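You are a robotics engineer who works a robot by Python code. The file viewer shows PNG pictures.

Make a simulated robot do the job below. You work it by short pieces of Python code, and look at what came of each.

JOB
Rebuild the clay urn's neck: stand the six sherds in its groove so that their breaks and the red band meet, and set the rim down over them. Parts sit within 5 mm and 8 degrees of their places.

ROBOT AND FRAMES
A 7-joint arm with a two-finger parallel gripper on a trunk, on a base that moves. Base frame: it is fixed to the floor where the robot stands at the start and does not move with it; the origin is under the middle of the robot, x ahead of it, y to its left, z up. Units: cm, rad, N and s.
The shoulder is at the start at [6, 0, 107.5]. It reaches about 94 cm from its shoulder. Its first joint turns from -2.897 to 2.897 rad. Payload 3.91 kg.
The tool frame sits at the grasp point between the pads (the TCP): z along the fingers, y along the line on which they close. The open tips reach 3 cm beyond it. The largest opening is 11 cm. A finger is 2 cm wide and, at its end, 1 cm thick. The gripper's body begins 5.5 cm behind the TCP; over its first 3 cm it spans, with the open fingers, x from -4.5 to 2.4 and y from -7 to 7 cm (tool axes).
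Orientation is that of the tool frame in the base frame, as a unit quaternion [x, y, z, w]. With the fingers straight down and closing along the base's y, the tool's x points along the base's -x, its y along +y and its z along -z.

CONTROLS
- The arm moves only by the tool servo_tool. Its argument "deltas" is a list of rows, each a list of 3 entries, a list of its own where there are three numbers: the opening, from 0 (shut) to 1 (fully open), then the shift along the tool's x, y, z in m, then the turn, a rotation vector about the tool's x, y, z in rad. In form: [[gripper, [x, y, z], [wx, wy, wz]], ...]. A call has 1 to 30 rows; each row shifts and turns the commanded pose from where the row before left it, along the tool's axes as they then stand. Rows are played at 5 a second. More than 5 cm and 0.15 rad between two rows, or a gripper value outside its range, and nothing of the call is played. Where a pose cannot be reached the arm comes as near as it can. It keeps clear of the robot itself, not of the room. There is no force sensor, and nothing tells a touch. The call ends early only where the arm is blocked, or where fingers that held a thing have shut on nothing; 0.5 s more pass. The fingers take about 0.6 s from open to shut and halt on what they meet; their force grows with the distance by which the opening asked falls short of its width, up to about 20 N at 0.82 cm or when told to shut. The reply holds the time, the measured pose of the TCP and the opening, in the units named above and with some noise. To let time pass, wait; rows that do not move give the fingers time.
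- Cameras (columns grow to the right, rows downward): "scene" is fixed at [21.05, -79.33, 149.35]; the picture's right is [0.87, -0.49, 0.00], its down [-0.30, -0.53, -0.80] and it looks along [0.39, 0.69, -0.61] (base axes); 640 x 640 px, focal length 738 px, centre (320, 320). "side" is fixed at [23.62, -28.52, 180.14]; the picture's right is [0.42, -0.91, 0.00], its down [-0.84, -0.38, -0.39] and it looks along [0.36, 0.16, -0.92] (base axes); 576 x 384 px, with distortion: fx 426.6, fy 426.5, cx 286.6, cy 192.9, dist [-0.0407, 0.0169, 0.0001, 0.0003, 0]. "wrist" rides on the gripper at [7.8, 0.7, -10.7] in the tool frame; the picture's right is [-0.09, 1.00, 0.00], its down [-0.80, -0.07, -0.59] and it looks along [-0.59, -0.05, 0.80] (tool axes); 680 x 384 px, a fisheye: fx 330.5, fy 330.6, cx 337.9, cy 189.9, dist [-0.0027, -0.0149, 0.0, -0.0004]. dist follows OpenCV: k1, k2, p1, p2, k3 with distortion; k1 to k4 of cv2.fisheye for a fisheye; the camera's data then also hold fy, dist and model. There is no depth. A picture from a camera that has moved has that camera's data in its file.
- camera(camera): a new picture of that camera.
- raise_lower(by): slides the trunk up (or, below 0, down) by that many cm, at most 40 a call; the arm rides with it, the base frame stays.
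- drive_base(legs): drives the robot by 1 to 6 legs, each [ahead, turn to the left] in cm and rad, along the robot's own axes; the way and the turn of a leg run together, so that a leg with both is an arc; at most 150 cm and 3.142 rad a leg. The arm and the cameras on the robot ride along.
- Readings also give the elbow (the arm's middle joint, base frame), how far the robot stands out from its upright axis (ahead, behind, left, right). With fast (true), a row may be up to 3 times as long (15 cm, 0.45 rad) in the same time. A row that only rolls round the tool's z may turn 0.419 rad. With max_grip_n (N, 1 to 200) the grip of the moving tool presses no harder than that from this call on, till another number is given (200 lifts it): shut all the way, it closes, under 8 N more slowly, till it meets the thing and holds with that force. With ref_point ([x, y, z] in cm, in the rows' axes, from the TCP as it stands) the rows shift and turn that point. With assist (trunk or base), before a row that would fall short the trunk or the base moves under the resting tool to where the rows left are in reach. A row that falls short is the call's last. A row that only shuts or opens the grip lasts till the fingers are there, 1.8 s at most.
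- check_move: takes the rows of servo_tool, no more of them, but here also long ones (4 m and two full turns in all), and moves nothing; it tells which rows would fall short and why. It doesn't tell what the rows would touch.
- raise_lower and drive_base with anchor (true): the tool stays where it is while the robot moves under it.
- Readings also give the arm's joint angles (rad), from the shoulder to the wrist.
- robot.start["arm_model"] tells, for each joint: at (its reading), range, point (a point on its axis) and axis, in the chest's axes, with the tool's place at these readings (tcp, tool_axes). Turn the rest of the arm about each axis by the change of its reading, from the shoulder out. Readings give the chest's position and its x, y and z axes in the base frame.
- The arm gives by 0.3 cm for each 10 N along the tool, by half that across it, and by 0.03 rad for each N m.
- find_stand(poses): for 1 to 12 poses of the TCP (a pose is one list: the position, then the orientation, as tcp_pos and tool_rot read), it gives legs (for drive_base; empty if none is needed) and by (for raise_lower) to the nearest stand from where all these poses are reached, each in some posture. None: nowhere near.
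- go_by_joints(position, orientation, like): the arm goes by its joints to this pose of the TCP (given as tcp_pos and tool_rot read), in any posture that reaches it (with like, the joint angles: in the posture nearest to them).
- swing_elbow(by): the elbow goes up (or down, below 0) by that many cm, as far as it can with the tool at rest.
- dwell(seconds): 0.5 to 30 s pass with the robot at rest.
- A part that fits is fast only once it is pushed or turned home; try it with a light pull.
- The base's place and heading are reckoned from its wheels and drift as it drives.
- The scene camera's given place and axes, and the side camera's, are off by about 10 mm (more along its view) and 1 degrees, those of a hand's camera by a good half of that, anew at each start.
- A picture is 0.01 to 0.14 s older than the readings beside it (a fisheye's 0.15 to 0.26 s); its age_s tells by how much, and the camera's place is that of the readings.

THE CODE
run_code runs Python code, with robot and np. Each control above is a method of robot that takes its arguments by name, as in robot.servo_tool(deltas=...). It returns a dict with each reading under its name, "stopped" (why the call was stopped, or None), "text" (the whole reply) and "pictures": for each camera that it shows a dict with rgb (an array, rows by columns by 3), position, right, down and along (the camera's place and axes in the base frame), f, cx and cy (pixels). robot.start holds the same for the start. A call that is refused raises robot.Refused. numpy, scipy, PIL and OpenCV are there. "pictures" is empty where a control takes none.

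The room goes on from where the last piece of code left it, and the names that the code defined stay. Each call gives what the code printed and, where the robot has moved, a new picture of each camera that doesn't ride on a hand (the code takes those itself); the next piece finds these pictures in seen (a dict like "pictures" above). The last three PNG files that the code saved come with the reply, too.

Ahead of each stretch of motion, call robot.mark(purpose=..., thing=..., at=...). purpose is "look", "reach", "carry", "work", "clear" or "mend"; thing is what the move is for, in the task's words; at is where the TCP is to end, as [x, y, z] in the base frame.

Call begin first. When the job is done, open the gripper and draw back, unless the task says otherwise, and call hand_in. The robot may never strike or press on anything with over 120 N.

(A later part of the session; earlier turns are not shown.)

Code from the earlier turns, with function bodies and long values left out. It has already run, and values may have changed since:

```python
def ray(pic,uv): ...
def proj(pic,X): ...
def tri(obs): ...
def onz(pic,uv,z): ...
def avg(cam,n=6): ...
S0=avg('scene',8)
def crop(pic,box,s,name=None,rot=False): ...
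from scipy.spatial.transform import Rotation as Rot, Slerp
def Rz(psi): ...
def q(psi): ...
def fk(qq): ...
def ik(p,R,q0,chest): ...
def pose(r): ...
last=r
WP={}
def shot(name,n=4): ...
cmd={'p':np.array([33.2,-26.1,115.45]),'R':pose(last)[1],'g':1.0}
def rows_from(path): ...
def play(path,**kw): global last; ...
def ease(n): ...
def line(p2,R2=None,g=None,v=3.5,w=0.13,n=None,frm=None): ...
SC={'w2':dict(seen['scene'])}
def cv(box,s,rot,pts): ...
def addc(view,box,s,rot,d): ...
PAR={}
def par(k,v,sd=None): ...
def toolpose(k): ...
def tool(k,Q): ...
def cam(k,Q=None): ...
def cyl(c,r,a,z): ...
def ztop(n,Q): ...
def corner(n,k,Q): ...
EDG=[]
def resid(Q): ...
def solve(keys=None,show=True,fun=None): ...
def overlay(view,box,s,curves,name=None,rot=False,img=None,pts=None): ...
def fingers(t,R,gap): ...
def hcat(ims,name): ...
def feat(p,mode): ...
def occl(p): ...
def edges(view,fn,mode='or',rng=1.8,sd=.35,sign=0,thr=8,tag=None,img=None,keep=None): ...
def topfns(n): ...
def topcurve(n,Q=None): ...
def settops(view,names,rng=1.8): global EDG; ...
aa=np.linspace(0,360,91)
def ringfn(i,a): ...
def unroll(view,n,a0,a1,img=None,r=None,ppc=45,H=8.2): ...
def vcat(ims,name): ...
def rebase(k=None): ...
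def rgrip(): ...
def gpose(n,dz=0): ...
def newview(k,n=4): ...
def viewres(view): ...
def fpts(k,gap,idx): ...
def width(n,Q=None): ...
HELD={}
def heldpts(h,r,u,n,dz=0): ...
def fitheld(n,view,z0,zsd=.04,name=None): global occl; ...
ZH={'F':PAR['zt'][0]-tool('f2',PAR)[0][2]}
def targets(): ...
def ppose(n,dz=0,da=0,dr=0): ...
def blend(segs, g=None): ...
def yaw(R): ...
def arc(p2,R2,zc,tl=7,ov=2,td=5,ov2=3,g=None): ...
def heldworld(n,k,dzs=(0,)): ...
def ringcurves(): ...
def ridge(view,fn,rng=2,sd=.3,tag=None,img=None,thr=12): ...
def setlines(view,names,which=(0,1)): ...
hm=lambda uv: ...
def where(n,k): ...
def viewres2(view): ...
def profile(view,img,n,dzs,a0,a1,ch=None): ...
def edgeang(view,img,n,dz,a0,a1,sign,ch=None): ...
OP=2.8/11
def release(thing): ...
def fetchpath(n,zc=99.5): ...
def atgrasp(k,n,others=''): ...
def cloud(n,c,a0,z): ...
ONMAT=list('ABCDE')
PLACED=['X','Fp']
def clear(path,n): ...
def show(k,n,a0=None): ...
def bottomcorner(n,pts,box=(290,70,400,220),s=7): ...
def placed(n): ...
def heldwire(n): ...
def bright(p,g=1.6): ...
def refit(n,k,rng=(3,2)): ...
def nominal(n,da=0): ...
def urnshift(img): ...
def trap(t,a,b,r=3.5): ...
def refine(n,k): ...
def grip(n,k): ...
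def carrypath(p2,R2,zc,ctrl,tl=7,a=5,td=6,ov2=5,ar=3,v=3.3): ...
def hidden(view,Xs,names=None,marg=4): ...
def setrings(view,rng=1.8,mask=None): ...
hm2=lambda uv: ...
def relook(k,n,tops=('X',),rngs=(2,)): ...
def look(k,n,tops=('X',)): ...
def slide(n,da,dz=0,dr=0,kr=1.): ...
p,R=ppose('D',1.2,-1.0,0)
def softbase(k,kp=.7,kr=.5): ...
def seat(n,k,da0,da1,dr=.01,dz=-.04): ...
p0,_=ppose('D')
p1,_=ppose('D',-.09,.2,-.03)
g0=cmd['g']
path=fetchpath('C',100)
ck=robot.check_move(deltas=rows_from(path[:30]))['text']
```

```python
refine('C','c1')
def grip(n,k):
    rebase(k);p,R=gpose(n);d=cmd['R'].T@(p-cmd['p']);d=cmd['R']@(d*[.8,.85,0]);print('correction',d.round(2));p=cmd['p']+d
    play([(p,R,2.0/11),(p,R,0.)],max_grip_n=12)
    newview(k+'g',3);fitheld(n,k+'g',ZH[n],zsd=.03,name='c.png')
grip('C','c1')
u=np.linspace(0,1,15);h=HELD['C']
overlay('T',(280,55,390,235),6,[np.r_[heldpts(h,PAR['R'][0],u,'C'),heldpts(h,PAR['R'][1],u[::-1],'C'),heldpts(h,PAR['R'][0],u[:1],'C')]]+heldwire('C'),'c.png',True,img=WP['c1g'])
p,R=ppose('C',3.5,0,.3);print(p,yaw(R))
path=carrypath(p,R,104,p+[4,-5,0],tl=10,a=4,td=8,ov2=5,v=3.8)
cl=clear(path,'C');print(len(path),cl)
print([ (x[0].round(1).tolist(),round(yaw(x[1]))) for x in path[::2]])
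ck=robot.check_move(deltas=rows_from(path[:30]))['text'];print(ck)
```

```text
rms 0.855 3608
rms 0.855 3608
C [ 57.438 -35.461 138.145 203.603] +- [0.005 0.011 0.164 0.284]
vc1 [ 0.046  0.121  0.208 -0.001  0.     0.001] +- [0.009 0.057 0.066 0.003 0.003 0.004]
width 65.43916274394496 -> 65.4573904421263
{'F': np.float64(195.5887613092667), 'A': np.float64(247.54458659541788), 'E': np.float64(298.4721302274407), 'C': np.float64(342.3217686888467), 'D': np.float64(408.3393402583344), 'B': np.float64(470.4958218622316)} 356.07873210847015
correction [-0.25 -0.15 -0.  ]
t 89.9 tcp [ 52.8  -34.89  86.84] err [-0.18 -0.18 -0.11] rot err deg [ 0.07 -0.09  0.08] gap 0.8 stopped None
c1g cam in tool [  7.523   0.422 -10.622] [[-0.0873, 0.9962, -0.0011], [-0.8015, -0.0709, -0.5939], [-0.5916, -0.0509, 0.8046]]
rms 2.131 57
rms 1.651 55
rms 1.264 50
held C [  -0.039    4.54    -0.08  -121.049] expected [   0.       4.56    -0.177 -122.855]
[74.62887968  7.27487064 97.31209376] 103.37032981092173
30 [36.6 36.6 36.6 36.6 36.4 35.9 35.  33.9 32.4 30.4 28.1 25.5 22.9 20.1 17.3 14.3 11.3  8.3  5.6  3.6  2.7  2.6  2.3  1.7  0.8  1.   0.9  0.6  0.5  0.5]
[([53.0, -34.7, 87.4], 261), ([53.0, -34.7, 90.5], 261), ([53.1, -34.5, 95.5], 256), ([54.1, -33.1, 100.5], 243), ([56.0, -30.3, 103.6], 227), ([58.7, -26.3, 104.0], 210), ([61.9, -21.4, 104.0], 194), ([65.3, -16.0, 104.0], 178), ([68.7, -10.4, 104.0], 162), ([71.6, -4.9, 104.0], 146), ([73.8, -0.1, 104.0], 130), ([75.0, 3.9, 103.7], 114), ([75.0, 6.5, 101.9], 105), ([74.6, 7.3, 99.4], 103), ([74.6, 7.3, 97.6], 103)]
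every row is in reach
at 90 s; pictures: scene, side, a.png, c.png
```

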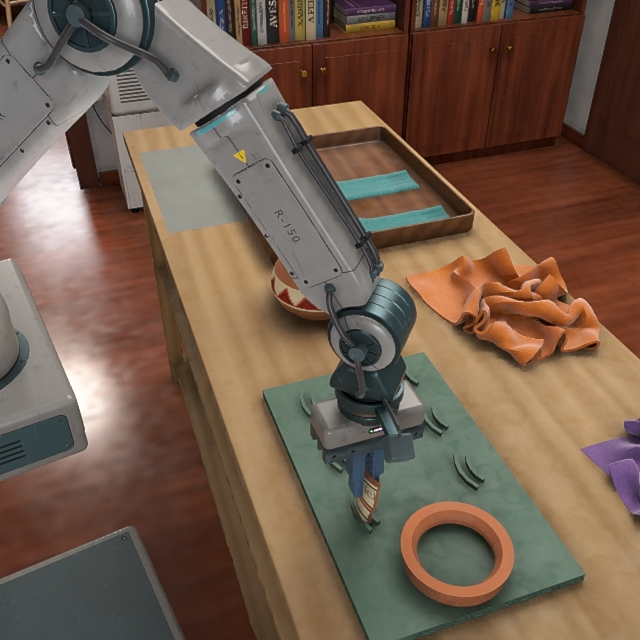

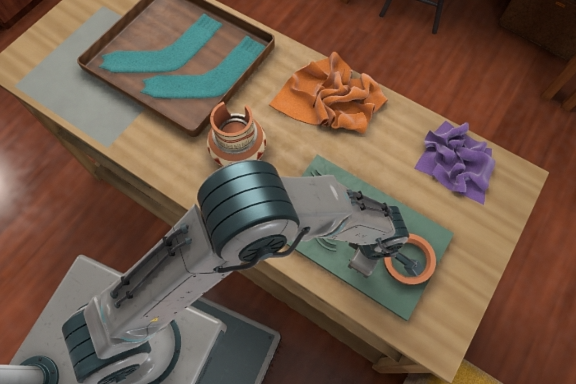

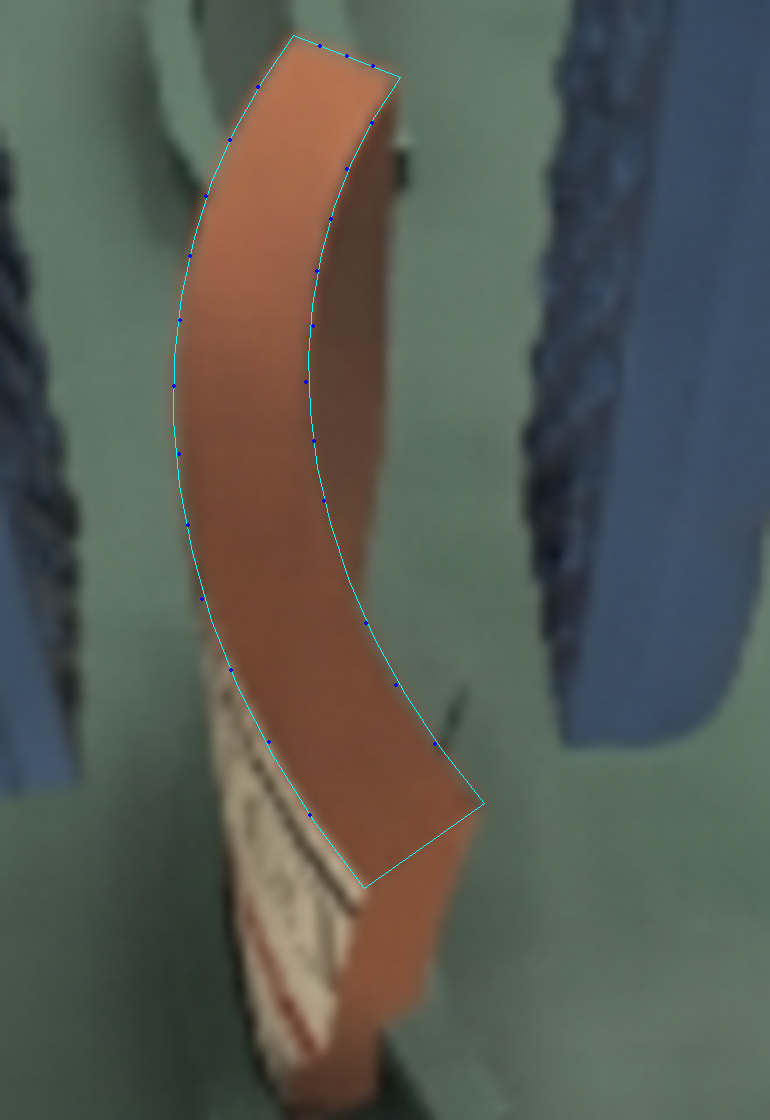

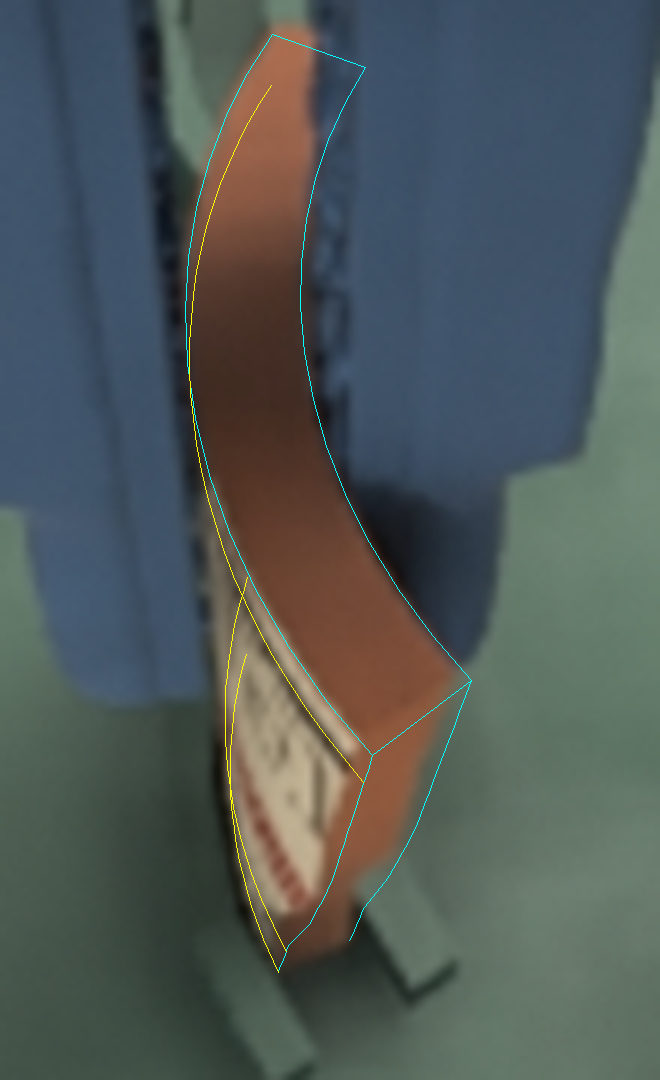

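```python
def fitheld2(n,view,pts,z0,zsd=.05):
    Ro,Ri=PAR['R'];c=cam('T');PAR['h']=HELD[n].copy();u=np.linspace(.55,.95,12);u2=np.linspace(.03,.2,5)
    global occl
    oc=occl;occl=lambda p:np.zeros(p['rgb'].shape[:2])
    try:
        for it in range(2):
            E=[edges('T',lambda Q:heldpts(Q['h'],Ro,u,n),'rg',2.5,img=WP[view],thr=3,sd=.5),edges('T',lambda Q:heldpts(Q['h'],Ro,u2,n),'rg',2.5,img=WP[view],thr=3,sd=.5),edges('T',lambda Q:heldpts(Q['h'],Ri,u,n),'or',2.5,img=WP[view],thr=3,sd=.5),ridge('T',lambda Q:heldpts(Q['h'],Ro,u[6:],n,-.5),img=WP[view],sd=.5)];E=[e for e in E if e]
            solve(['h'],show=it==1,fun=lambda Q:np.concatenate([((proj(c,e[1](Q))-e[2])*e[3]).sum(1)/e[4] for e in E]+[(proj(c,heldpts(Q['h'],PAR['R'][i],uu,n))[0]-uv)/.5 for (i,uu),uv in pts.items()]+[[Q['h'][0]/.1,(Q['h'][2]-z0)/zsd]]))
    finally: occl=oc
    HELD[n]=PAR.pop('h')
fitheld2('C','c1g',cv((280,55,390,235),6,True,{(0,0):(275,20),(0,1):(360,738),(1,1):(457,667)}),-.1)
def heldoutline(n):
    u=np.linspace(0,1,15);h=HELD[n];return [np.r_[heldpts(h,PAR['R'][0],u,n),heldpts(h,PAR['R'][1],u[::-1],n),heldpts(h,PAR['R'][0],u[:1],n)]]+heldwire(n)
overlay('T',(280,55,390,235),6,heldoutline('C'),'c.png',True,img=WP['c1g'])
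p,R=ppose('C',4.0,0,.3);print(p,yaw(R))
path=carrypath(p,R,104,p+[4,-5,0],tl=10,a=4,td=7,ov2=4,v=3.8)
cl=clear(path,'C');print(len(path),cl)
ck=robot.check_move(deltas=rows_from(path[:30]))['text'];print(ck)
assert 'every row is in reach' in ck and cl.min()>=.45 and cl[:-3].min()>=1 and len(path)<=30
robot.mark(purpose='carry',thing='sixth sherd',at=[float(x) for x in ppose('C')[0]])
play(path);ONMAT.remove('C')
look('c2','C');SC['c2']=avg('scene',3)
overlay('c2',(70,0,410,260),4,ringcurves()+[topcurve(m) for m in PLACED]+heldworld('C','c2'),'a.png',True,pts=np.concatenate([e[2] for e in EDG if e[0]=='c2']))
overlay('S',(275,180,375,280),9,[topcurve(m) for m in PLACED]+heldworld('C','c2'),'b.png',img=SC['c2'])
```

```text
rms 0.771 43
rms 0.698 43
h [  -0.029    4.532   -0.041 -122.406] +- [0.031 0.005 0.042 0.234]
[74.59529981  7.37419519 97.77349909] 104.72778257490543
30 [36.5 36.5 36.5 36.5 36.3 35.8 35.  33.8 32.3 30.3 28.  25.5 22.8 20.1 17.2 14.2 11.2  8.3  5.6  3.6  2.7  2.6  2.6  2.4  1.6  1.1  1.   0.8  0.6  0.6]
every row is in reach
t 96.4 tcp [74.44  7.22 97.65] err [-0.16 -0.15 -0.12] rot err deg [-0.14 -0.18  0.07] gap 0.8 stopped None
c2 cam in tool [  7.775   0.692 -10.783] [[-0.0847, 0.9964, 0.001], [-0.8011, -0.0676, -0.5947], [-0.5925, -0.0511, 0.8039]]
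rms 0.628 38
rms 0.628 37
rms 0.848 66
vc2 [ 0.049 -0.012 -0.011 -0.     0.002  0.   ] +- [0.021 0.023 0.022 0.002 0.002 0.002]
top dr [0.19  0.132 0.036] ang err [-0.55 -1.6  -2.14] dz [3.87 3.86 3.85]
bottom dr [0.208 0.136 0.024] ang err [-0.8  -1.93 -2.45] dz [3.87 3.86 3.85]
at 96 s; pictures: scene, side, c.png, a.png, b.png
```

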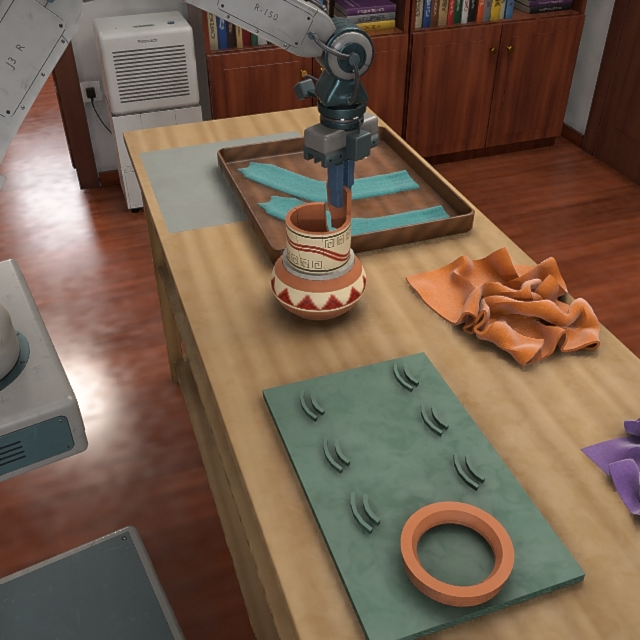

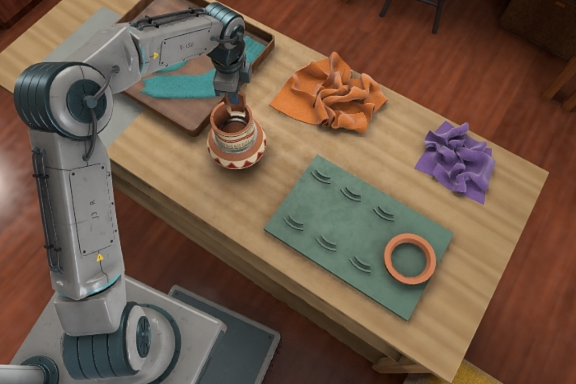

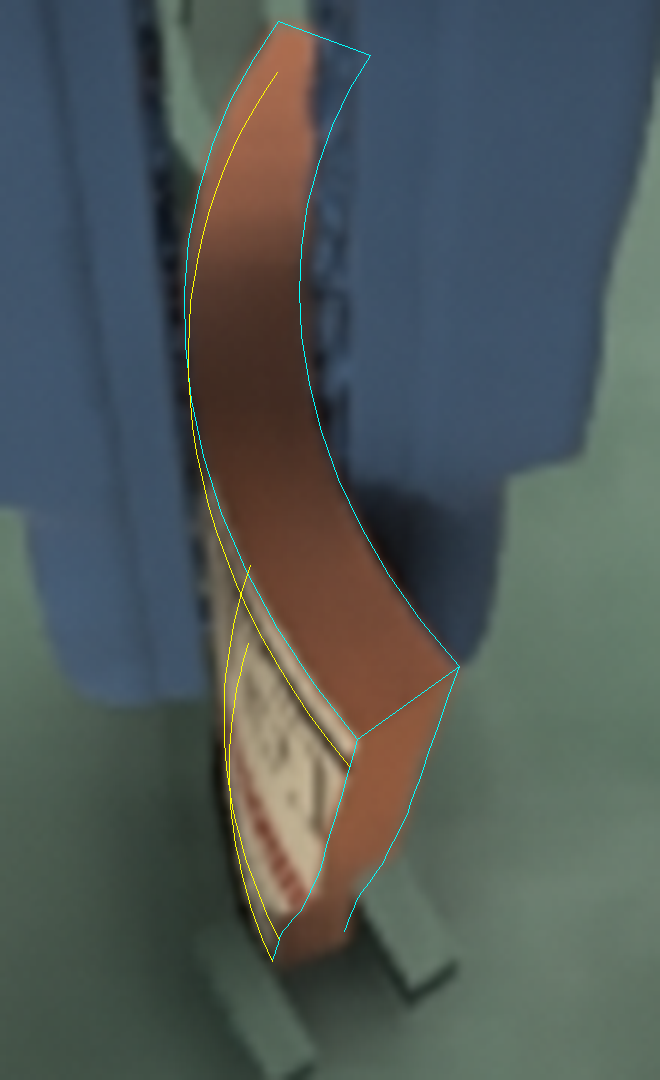

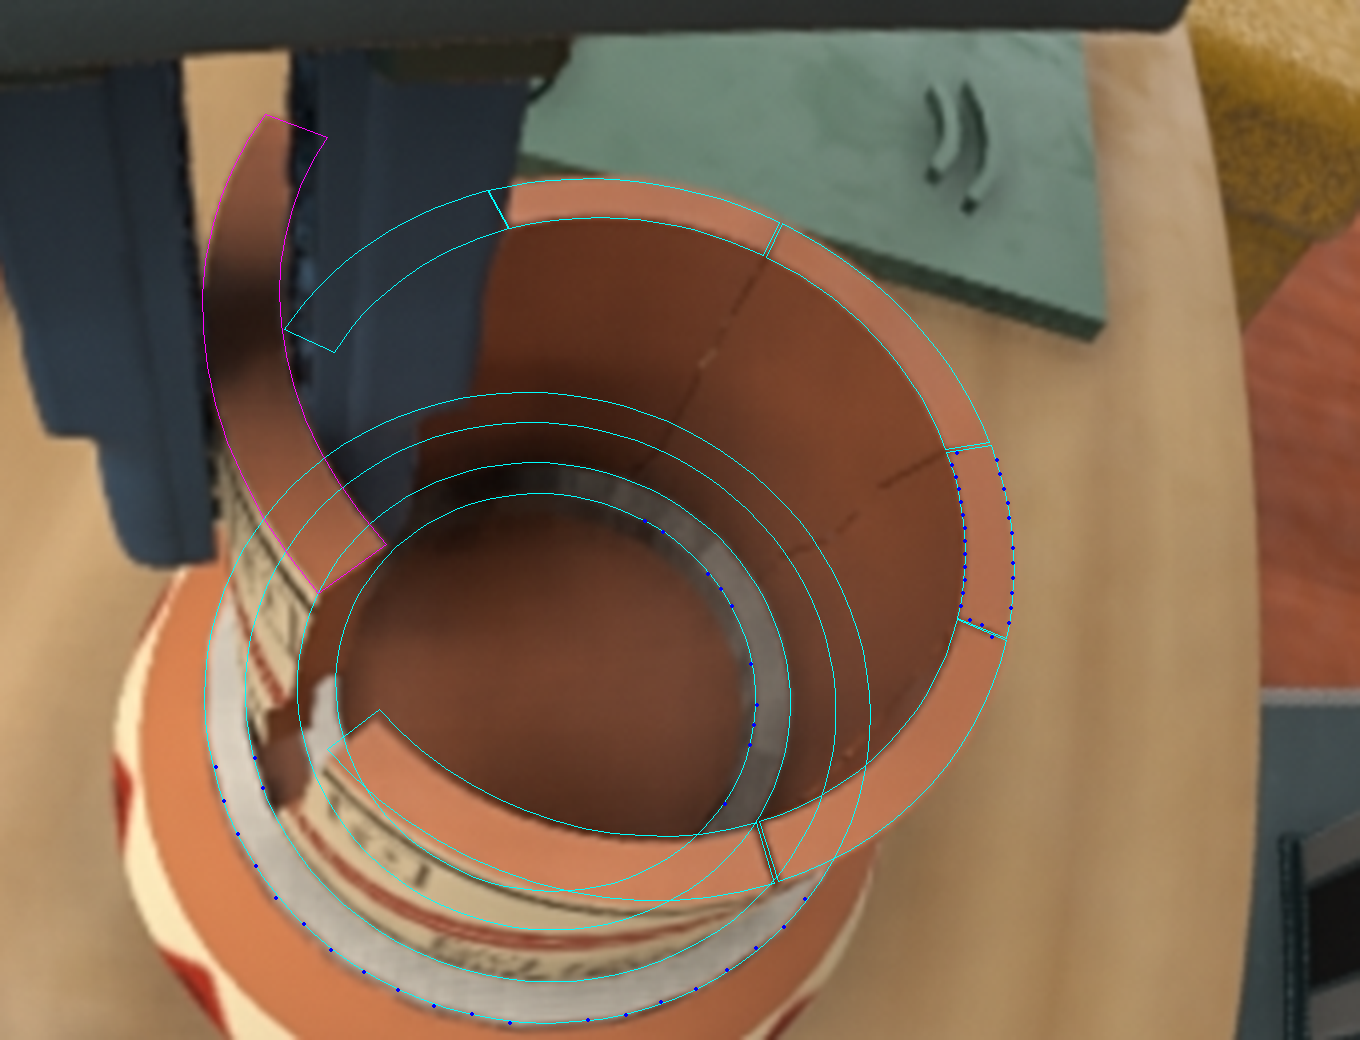

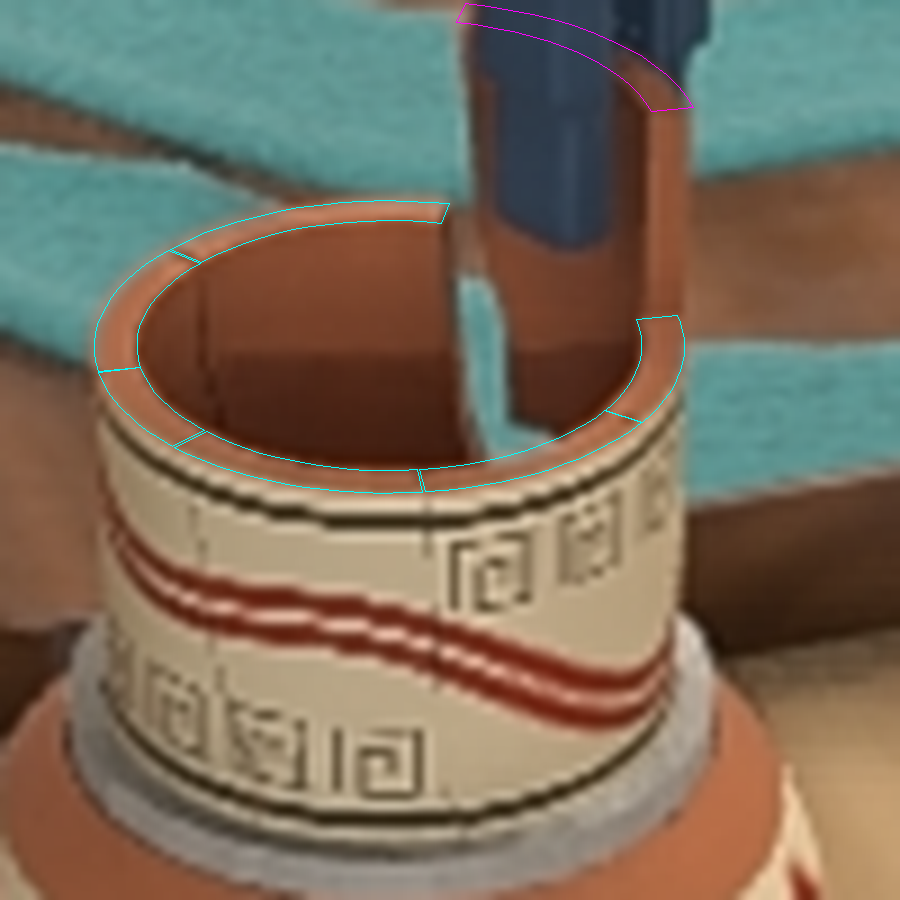

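```python
softbase('c2',.85,.5);p,R=ppose('C',1.25,.2,.02);d=p-cmd['p']
play(blend([(0,3,[d[0],d[1],0],Rot.from_matrix(R@cmd['R'].T).as_rotvec()),(0,5,[0,0,d[2]],None)]))
def show2(k,n):
    SC[k]=avg('scene',3)
    overlay(k,(70,0,410,260),4,ringcurves()[2:]+[topcurve(m) for m in PLACED]+heldworld(n,k),'a.png',True)
    crop(SC[k],(275,180,375,280),8,'b.png')
look('c3','C');show2('c3','C')
```

```text
t 97.8 tcp [74.29  7.26 94.93] err [-0.03 -0.06 -0.09] rot err deg [-0.14 -0.18 -0.13] gap 0.8 stopped None
c3 cam in tool [  7.716   0.759 -10.673] [[-0.0847, 0.9964, 0.0003], [-0.8006, -0.068, -0.5953], [-0.5932, -0.0507, 0.8035]]
rms 0.78 38
rms 1.094 39
rms 0.825 67
vc3 [-0.052 -0.11  -0.017  0.005  0.002  0.001] +- [0.018 0.031 0.017 0.003 0.002 0.003]
top dr [ 0.024 -0.088 -0.169] ang err [-2.28 -1.99 -0.95] dz [1.08 1.08 1.08]
bottom dr [ 0.03  -0.074 -0.152] ang err [-2.08 -1.85 -0.93] dz [1.08 1.08 1.08]
at 98 s; pictures: scene, side, a.png, b.png
```

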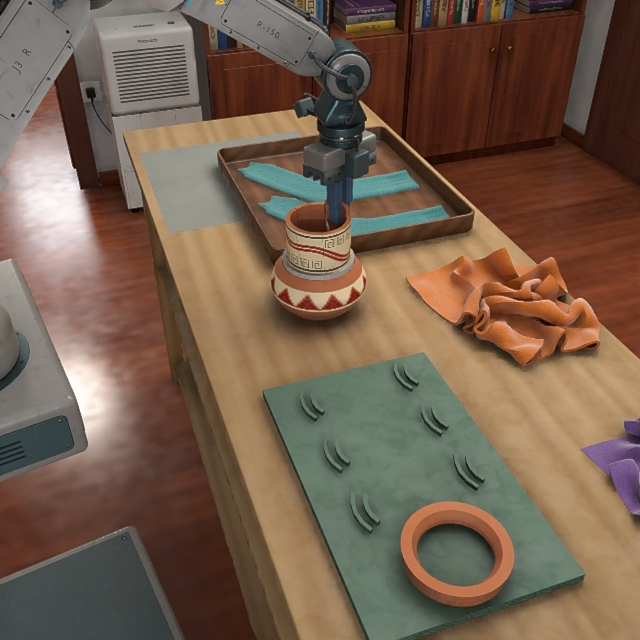

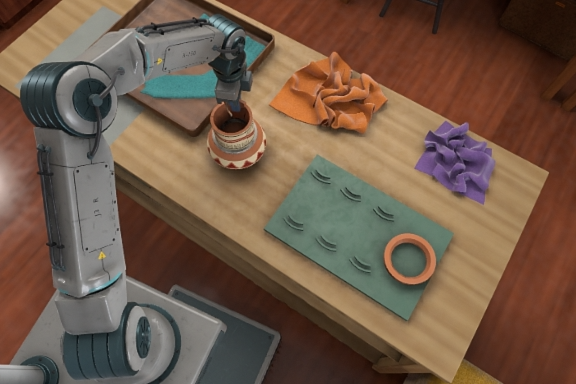

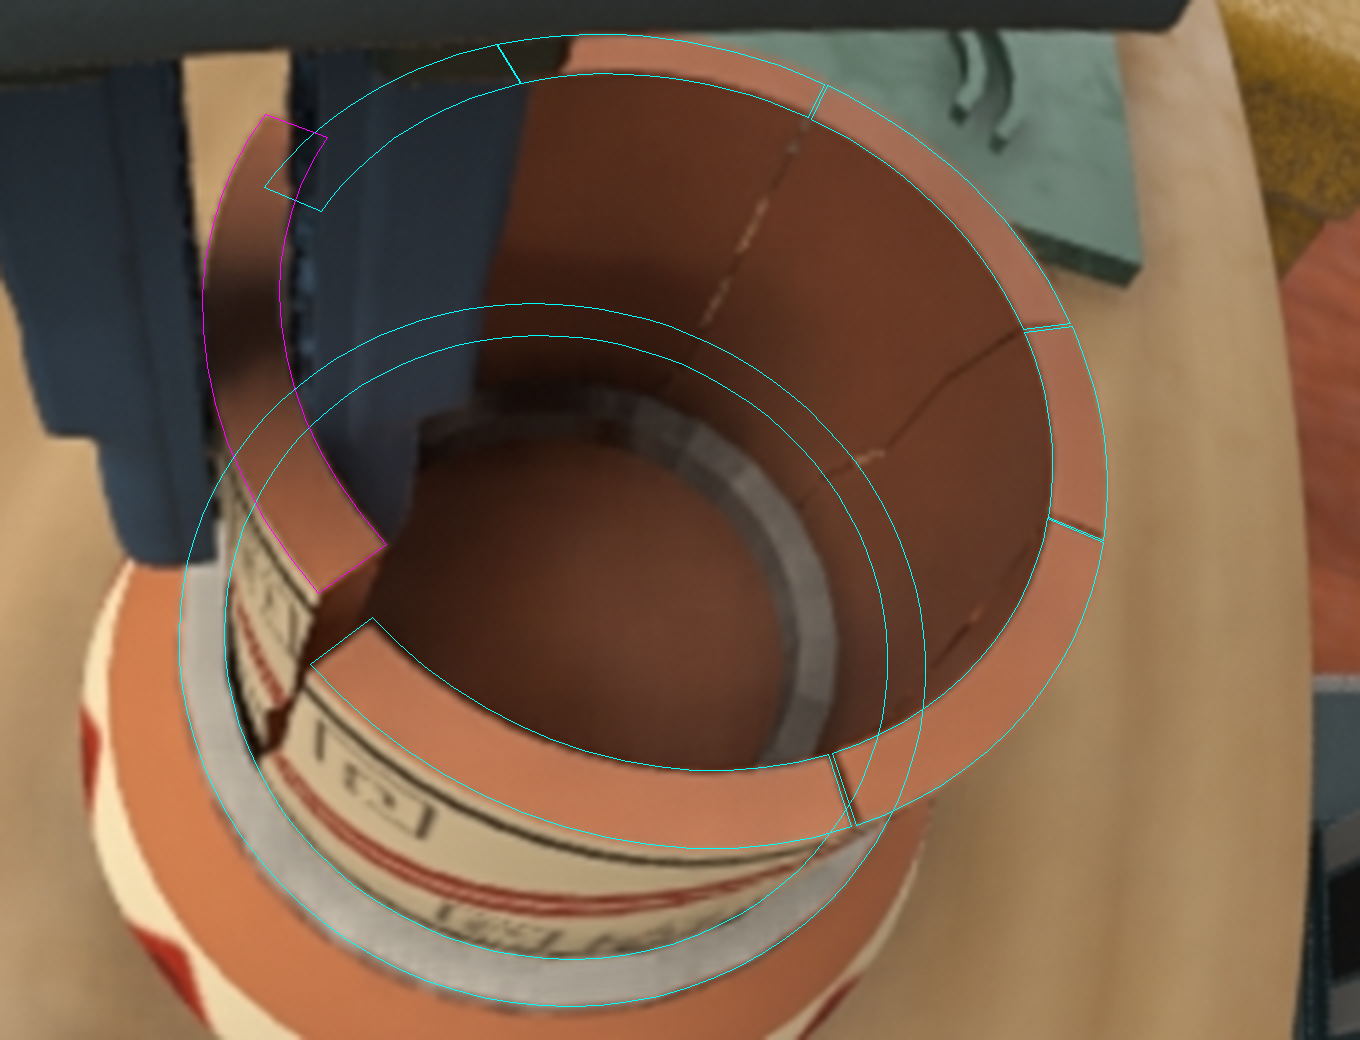

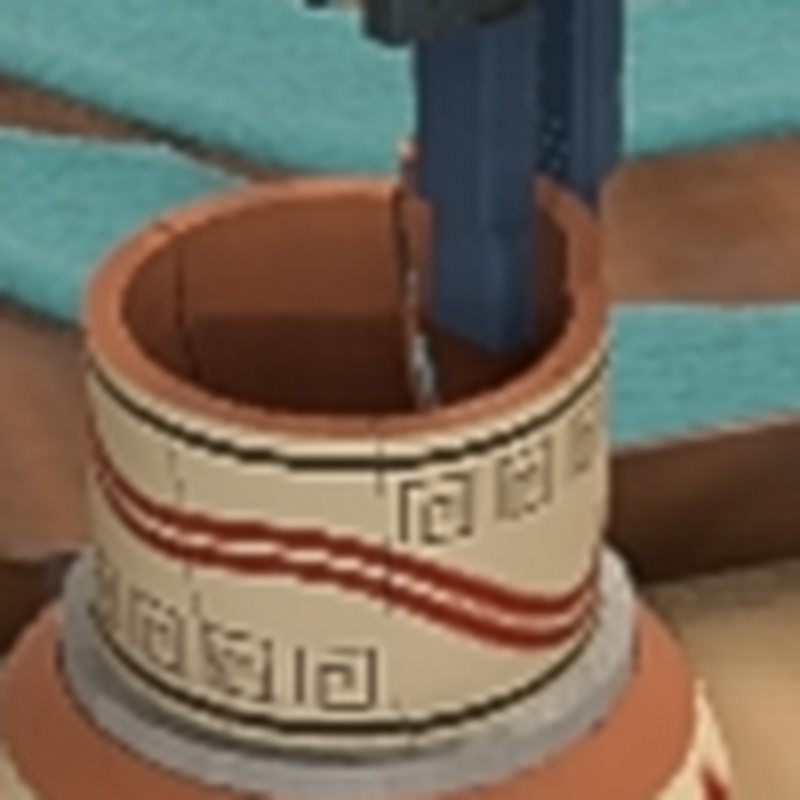

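```python
softbase('c3',.9,.5);p,R=ppose('C',-.08,.1,.015);d=p-cmd['p'];print(d)
play(blend([(0,2,[d[0],d[1],0],Rot.from_matrix(R@cmd['R'].T).as_rotvec()),(1,6,[0,0,d[2]],None)]))
look('c4','C');show2('c4','C');urnshift(SC['c4'])
crop(bright(WP['c4'],1.2),(200,30,400,240),5,'c.png',True)
```

```text
[ 0.06353081  0.17017904 -1.1787433 ]
t 99.2 tcp [74.16  7.39 93.71] err [-0.16  0.08  0.02] rot err deg [-0.14 -0.18 -0.03] gap 0.8 stopped None
c4 cam in tool [  7.918   0.854 -10.893] [[-0.084, 0.9965, 0.0024], [-0.802, -0.0662, -0.5937], [-0.5914, -0.0518, 0.8047]]
rms 1.257 32
rms 1.318 33
rms 1.104 62
vc4 [ 0.081 -0.093  0.087 -0.     0.001  0.   ] +- [0.015 0.018 0.017 0.002 0.002 0.002]
top dr [-0.049 -0.008  0.039] ang err [0.91 1.2  1.17] dz [0.08 0.07 0.06]
bottom dr [-0.035 -0.006  0.029] ang err [0.69 0.92 0.92] dz [0.08 0.07 0.06]
urn shift px [0.02 0.06] 0.998
at 99 s; pictures: scene, side, a.png, b.png, c.png
```

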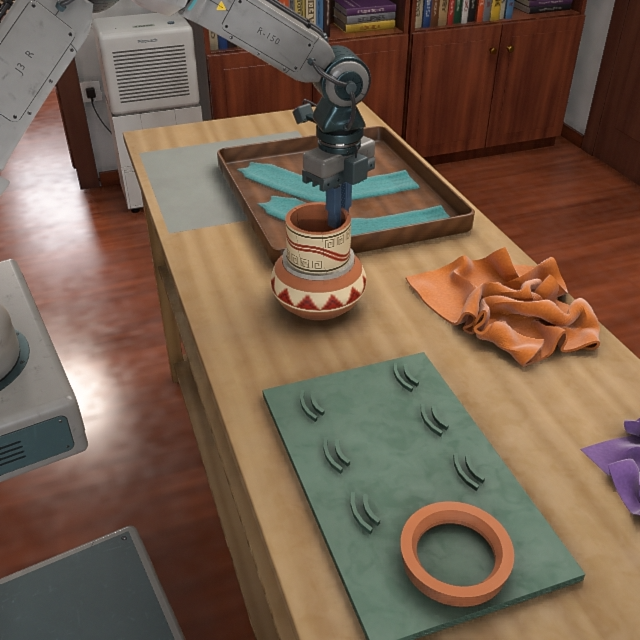

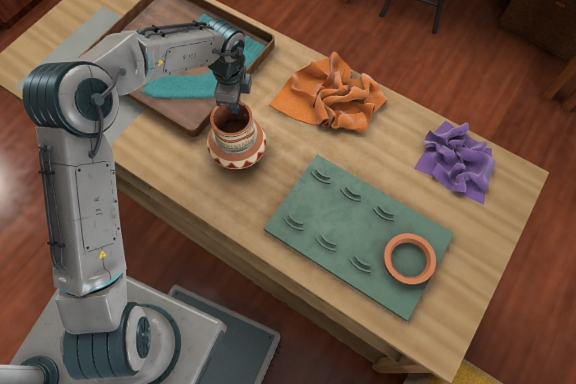

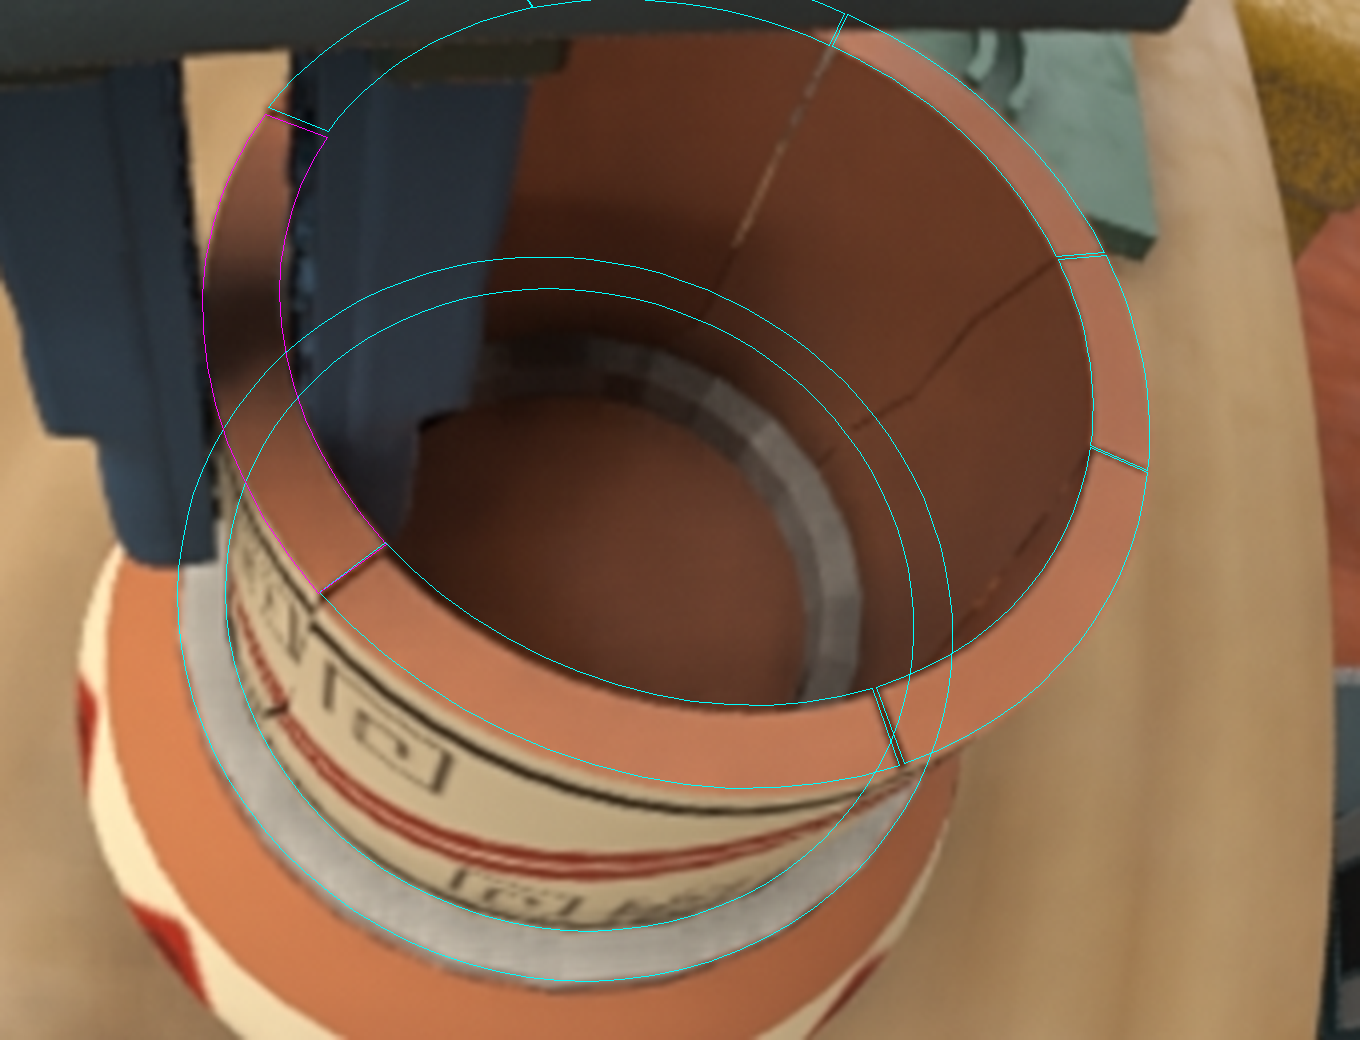

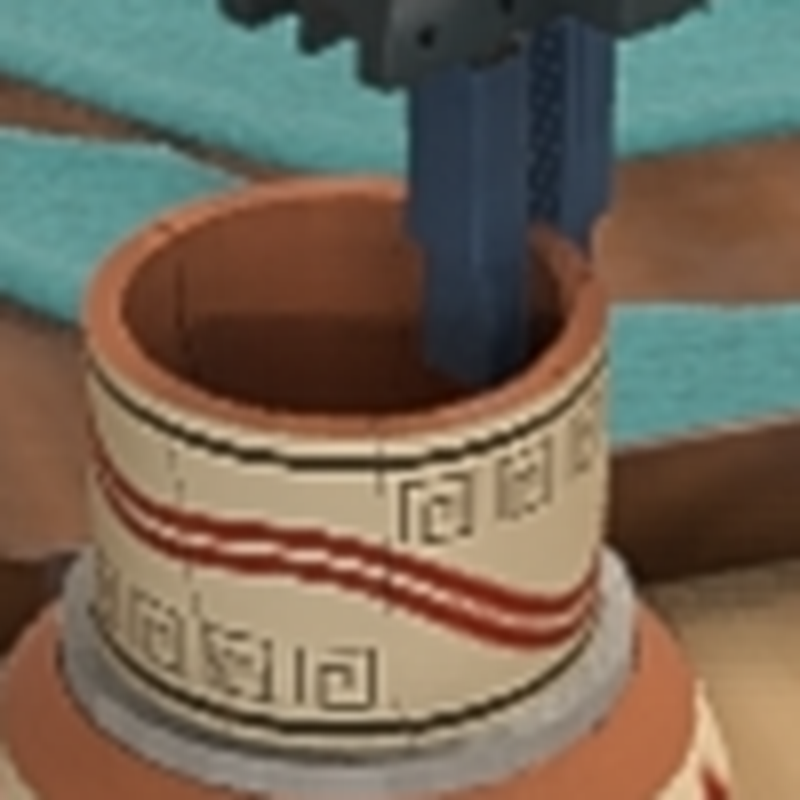

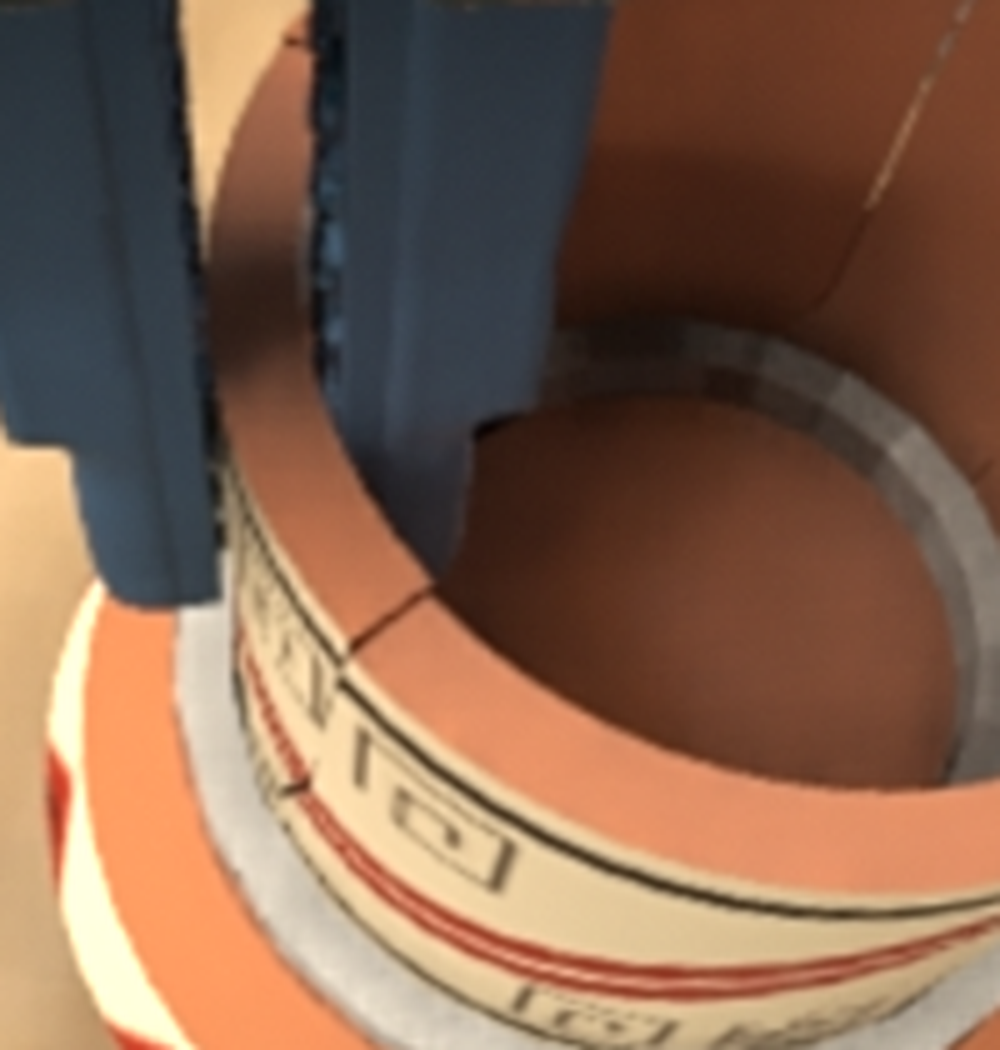

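```python
for it in range(1):
    pass
Cs=cam('S');Cd=cam('D')
X,e=tri([(Cs,(457,549.5)),(Cd,(410.2,258.5))]);print(X,e)
par('rim',[X[0],X[1],X[2],6.55,5.45])
def rimtop(i,a=aa): return lambda Q:cyl(Q['rim'],Q['rim'][3+i],a,Q['rim'][2])
a1=np.arange(0,360,7.)
def rimres(Q):
    return np.concatenate([((proj(cam(e[0],Q),e[1](Q))-e[2])*e[3]).sum(1)/e[4] for e in RE])
for rng in (5,4,3,2):
    RE=[edges(v,rimtop(i,a1),'rgb',rng if v!='D' else 1.5) for v in ('S','D','w3','w2','f1','c1') for i in (0,1)];RE=[e for e in RE if e]
    solve(['rim'],fun=rimres)
cv_=[rimtop(0)(PAR),rimtop(1)(PAR)]
vcat([hcat([overlay('S',(390,490,525,620),5,cv_),overlay('w3',(80,70,210,200),5,cv_,None,True)],None)],'a.png')
hcat([crop(bright(S0,1.3),(390,490,525,620),5),crop(bright(WP['w3'],1.3),(80,70,210,200),5,None,True)],'b.png')
vcat([crop(bright(WP['f1'],1.4),(210,155,380,255),6,None,True),crop(bright(WP['c1'],1.1),(75,0,305,90),5,None,True)],'c.png')
```

```text
[ 58.69173525 -45.01690395  81.07563191] [array([ 0.2, -0.1]), array([-0. ,  0.1])]
rms 6.514 246
rim [ 58.773 -45.086  80.727   6.465   5.422] +- [0.014 0.009 0.017 0.012 0.01 ]
rms 4.99 256
rim [ 58.861 -45.079  80.659   6.478   5.368] +- [0.011 0.01  0.017 0.011 0.013]
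rms 3.934 235
rim [ 58.906 -45.081  80.658   6.51    5.326] +- [0.014 0.011 0.022 0.014 0.015]
rms 2.78 190
rim [ 58.936 -45.096  80.626   6.544   5.323] +- [0.011 0.01  0.017 0.011 0.012]
at 99 s; pictures: a.png, b.png, c.png
```

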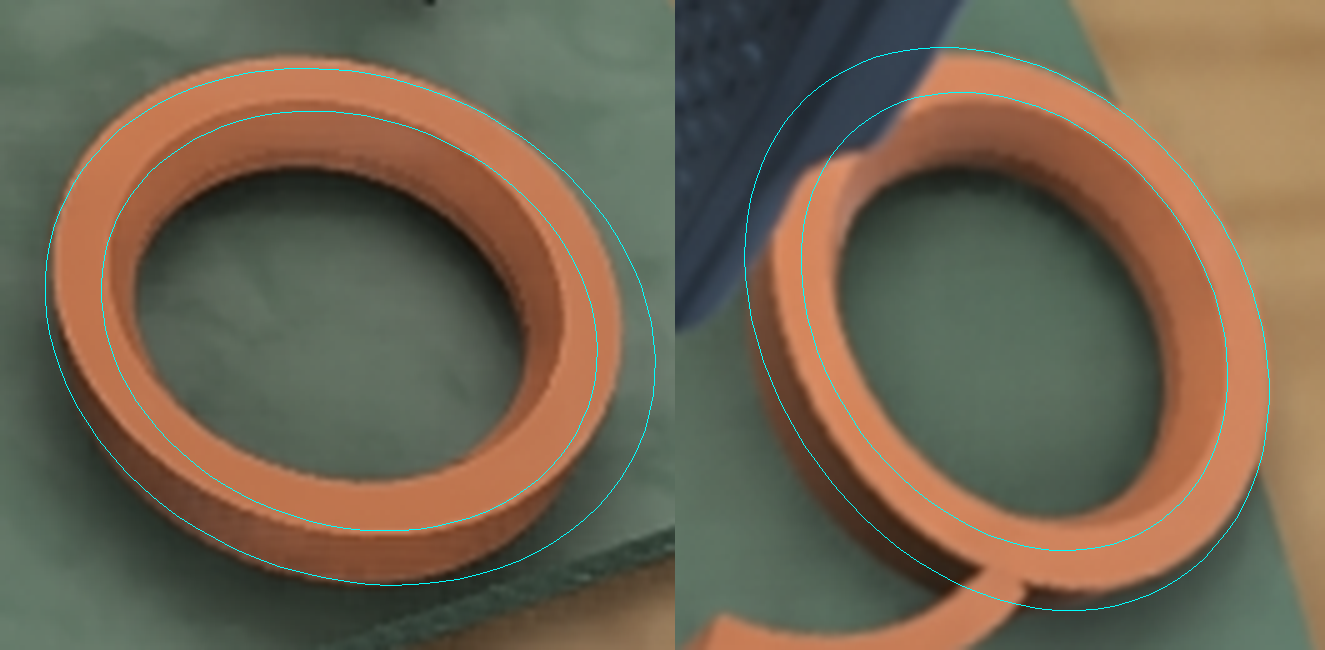

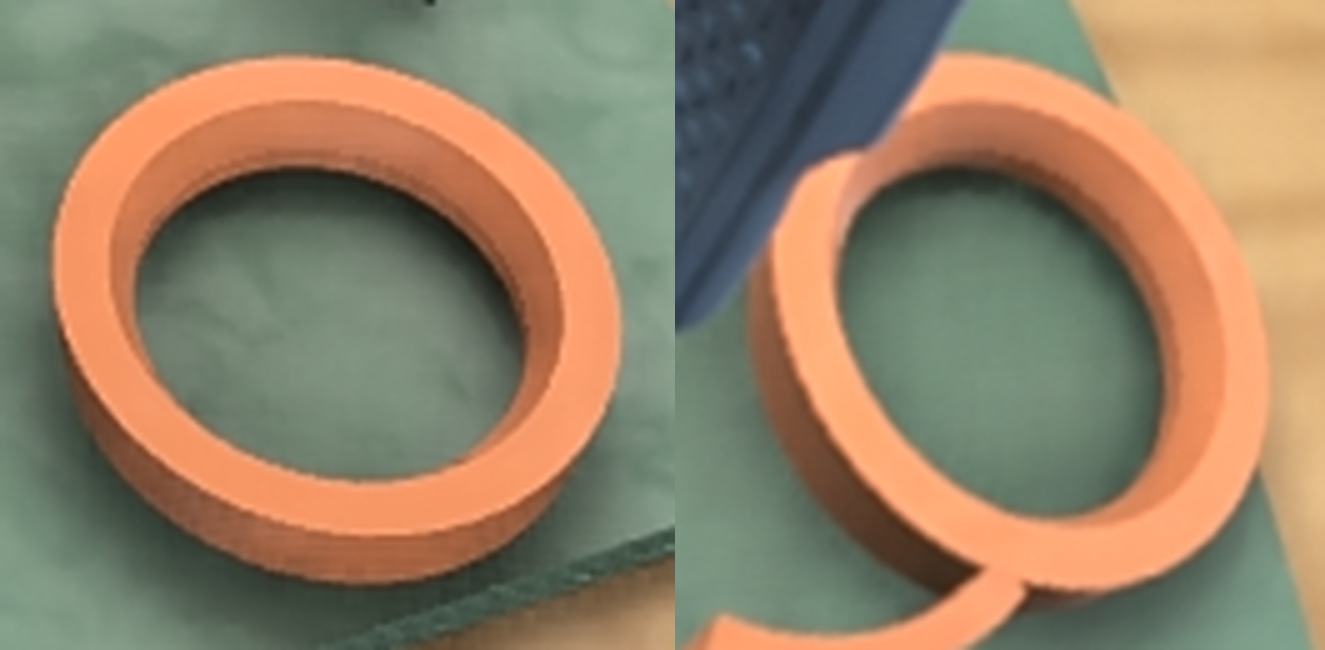

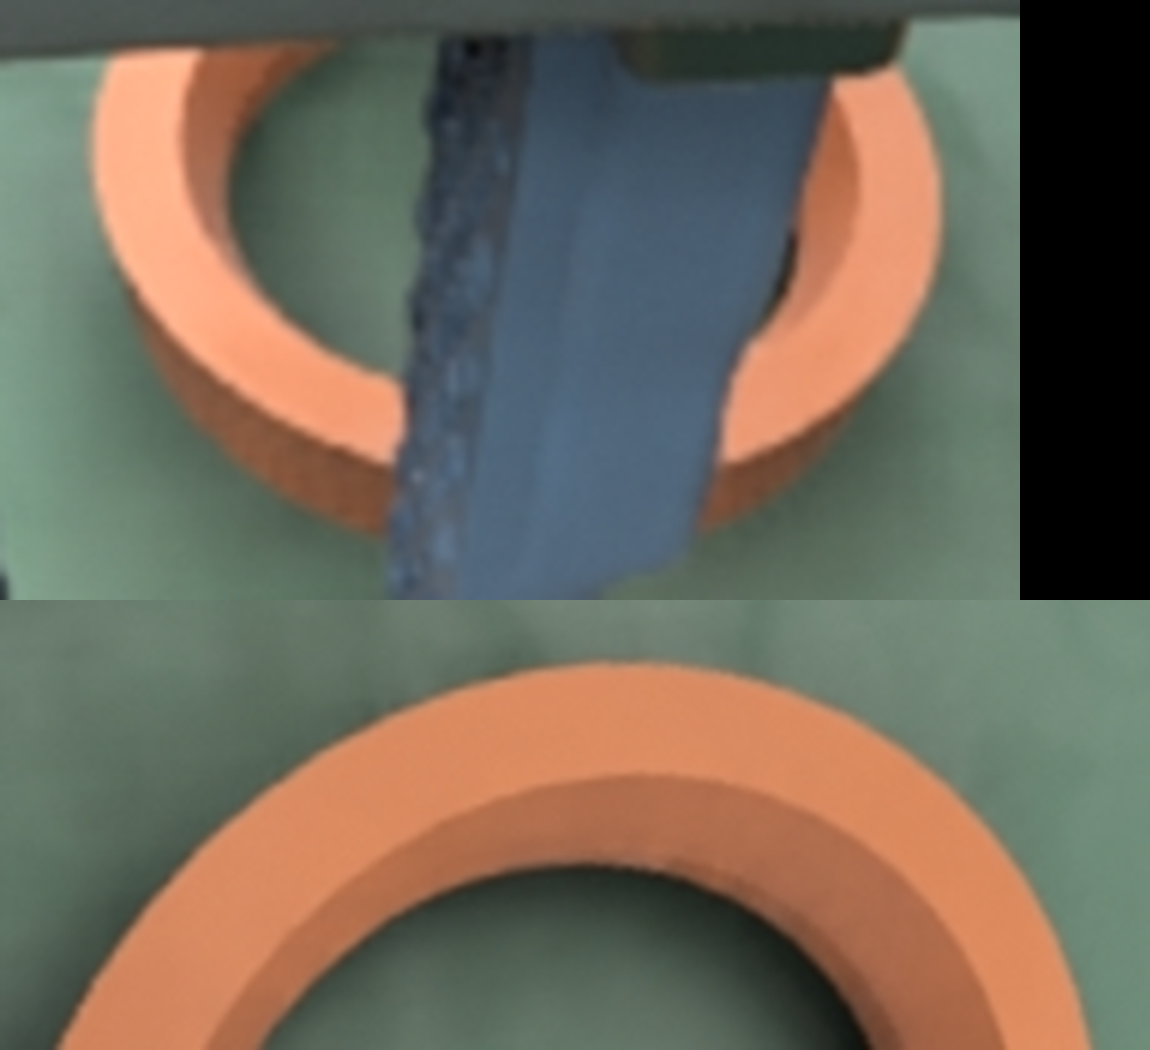

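```python
def L(box,s,rot,l): return np.array(list(cv(box,s,rot,dict(enumerate(l))).values()))
bS=(390,490,525,620);bW=(80,70,210,200);bC=(75,0,305,90);bF=(210,155,380,255)
MP=[('S',0,L(bS,5,0,[(53,265),(300,55),(622,325),(380,534)])),('S',1,L(bS,5,0,[(110,265),(310,100),(564,315),(370,482)])),('S',2,L(bS,5,0,[(135,295),(200,195),(310,168),(430,203),(526,335)])),('S',3,L(bS,5,0,[(100,450),(200,540),(370,584),(500,550)])),
('w3',0,L(bW,5,1,[(98,260),(290,54),(595,380),(410,592)])),('w3',1,L(bW,5,1,[(162,280),(295,102),(550,370),(385,520)])),('w3',2,L(bW,5,1,[(290,170),(420,230),(490,395),(210,192)])),('w3',3,L(bW,5,1,[(75,320),(130,480),(230,575)])),
('c1',0,L(bC,5,1,[(620,62)])),('c1',1,L(bC,5,1,[(640,173)])),('c1',2,L(bC,5,1,[(580,264),(260,445),(870,445)])),('f1',3,L(bF,6,1,[(180,400),(280,495),(380,537),(720,526)]))]
PAR['rim']=np.array([58.5,-45.]);par('rr',[6.1,4.9,4.4,5.7]);par('rz',[81.7,80.2,79.17])
ZI=[0,0,1,2]
def mres(Q):
    return np.concatenate([(np.linalg.norm(onz(cam(v),uv,Q['rz'][ZI[i]])[:,:2]-Q['rim'],axis=1)-Q['rr'][i])/.04 for v,i,uv in MP])
solve(['rim','rr','rz'],fun=mres)
def rimfn(i,a=aa): return lambda Q:cyl(Q['rim'],Q['rr'][i],a,Q['rz'][ZI[i]])
def facing(v,a):
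    d=cam(v)['position'][:2]-PAR['rim'];return cyl([0,0],1,a,0)[:,:2]@d/np.linalg.norm(d)
for rng in (2,1.5):
    RE=[edges(v,rimfn(i,a1),'rgb',rng,keep=None if i<2 else (facing(v,a1)<.1 if i==2 else facing(v,a1)>.6)) for v in ('S','w3','w2','f1','c1') for i in range(4) if not(v=='c1' and i==3)];RE=[e for e in RE if e]
    solve(['rim','rr','rz'],fun=rimres)
cv_=[rimfn(i)(PAR) for i in range(4)]
hcat([overlay('S',bS,5,cv_),overlay('w3',bW,5,cv_,None,True)],'a.png')
vcat([overlay('f1',bF,6,cv_,None,True),overlay('c1',bC,5,cv_,None,True)],'b.png')
crop(bright(WP['f2'],1.6),(200,180,400,260),6,'c.png',True)
```

```text
rms 1.34 41
rim [ 58.716 -44.798] +- [0.017 0.014]
rr [6.088 4.826 4.2   5.815] +- [0.018 0.024 0.034 0.11 ]
rz [81.435 79.846 79.277] +- [0.03  0.058 0.203]
rms 0.895 437
rim [ 58.722 -44.78 ] +- [0.003 0.003]
rr [6.08  4.857 4.287 5.781] +- [0.003 0.004 0.012 0.036]
rz [81.406 79.757 79.215] +- [0.005 0.022 0.067]
rms 0.778 433
rim [ 58.723 -44.78 ] +- [0.003 0.003]
rr [6.08  4.857 4.292 5.777] +- [0.003 0.004 0.013 0.036]
rz [81.404 79.752 79.206] +- [0.005 0.023 0.067]
at 99 s; pictures: a.png, b.png, c.png
```

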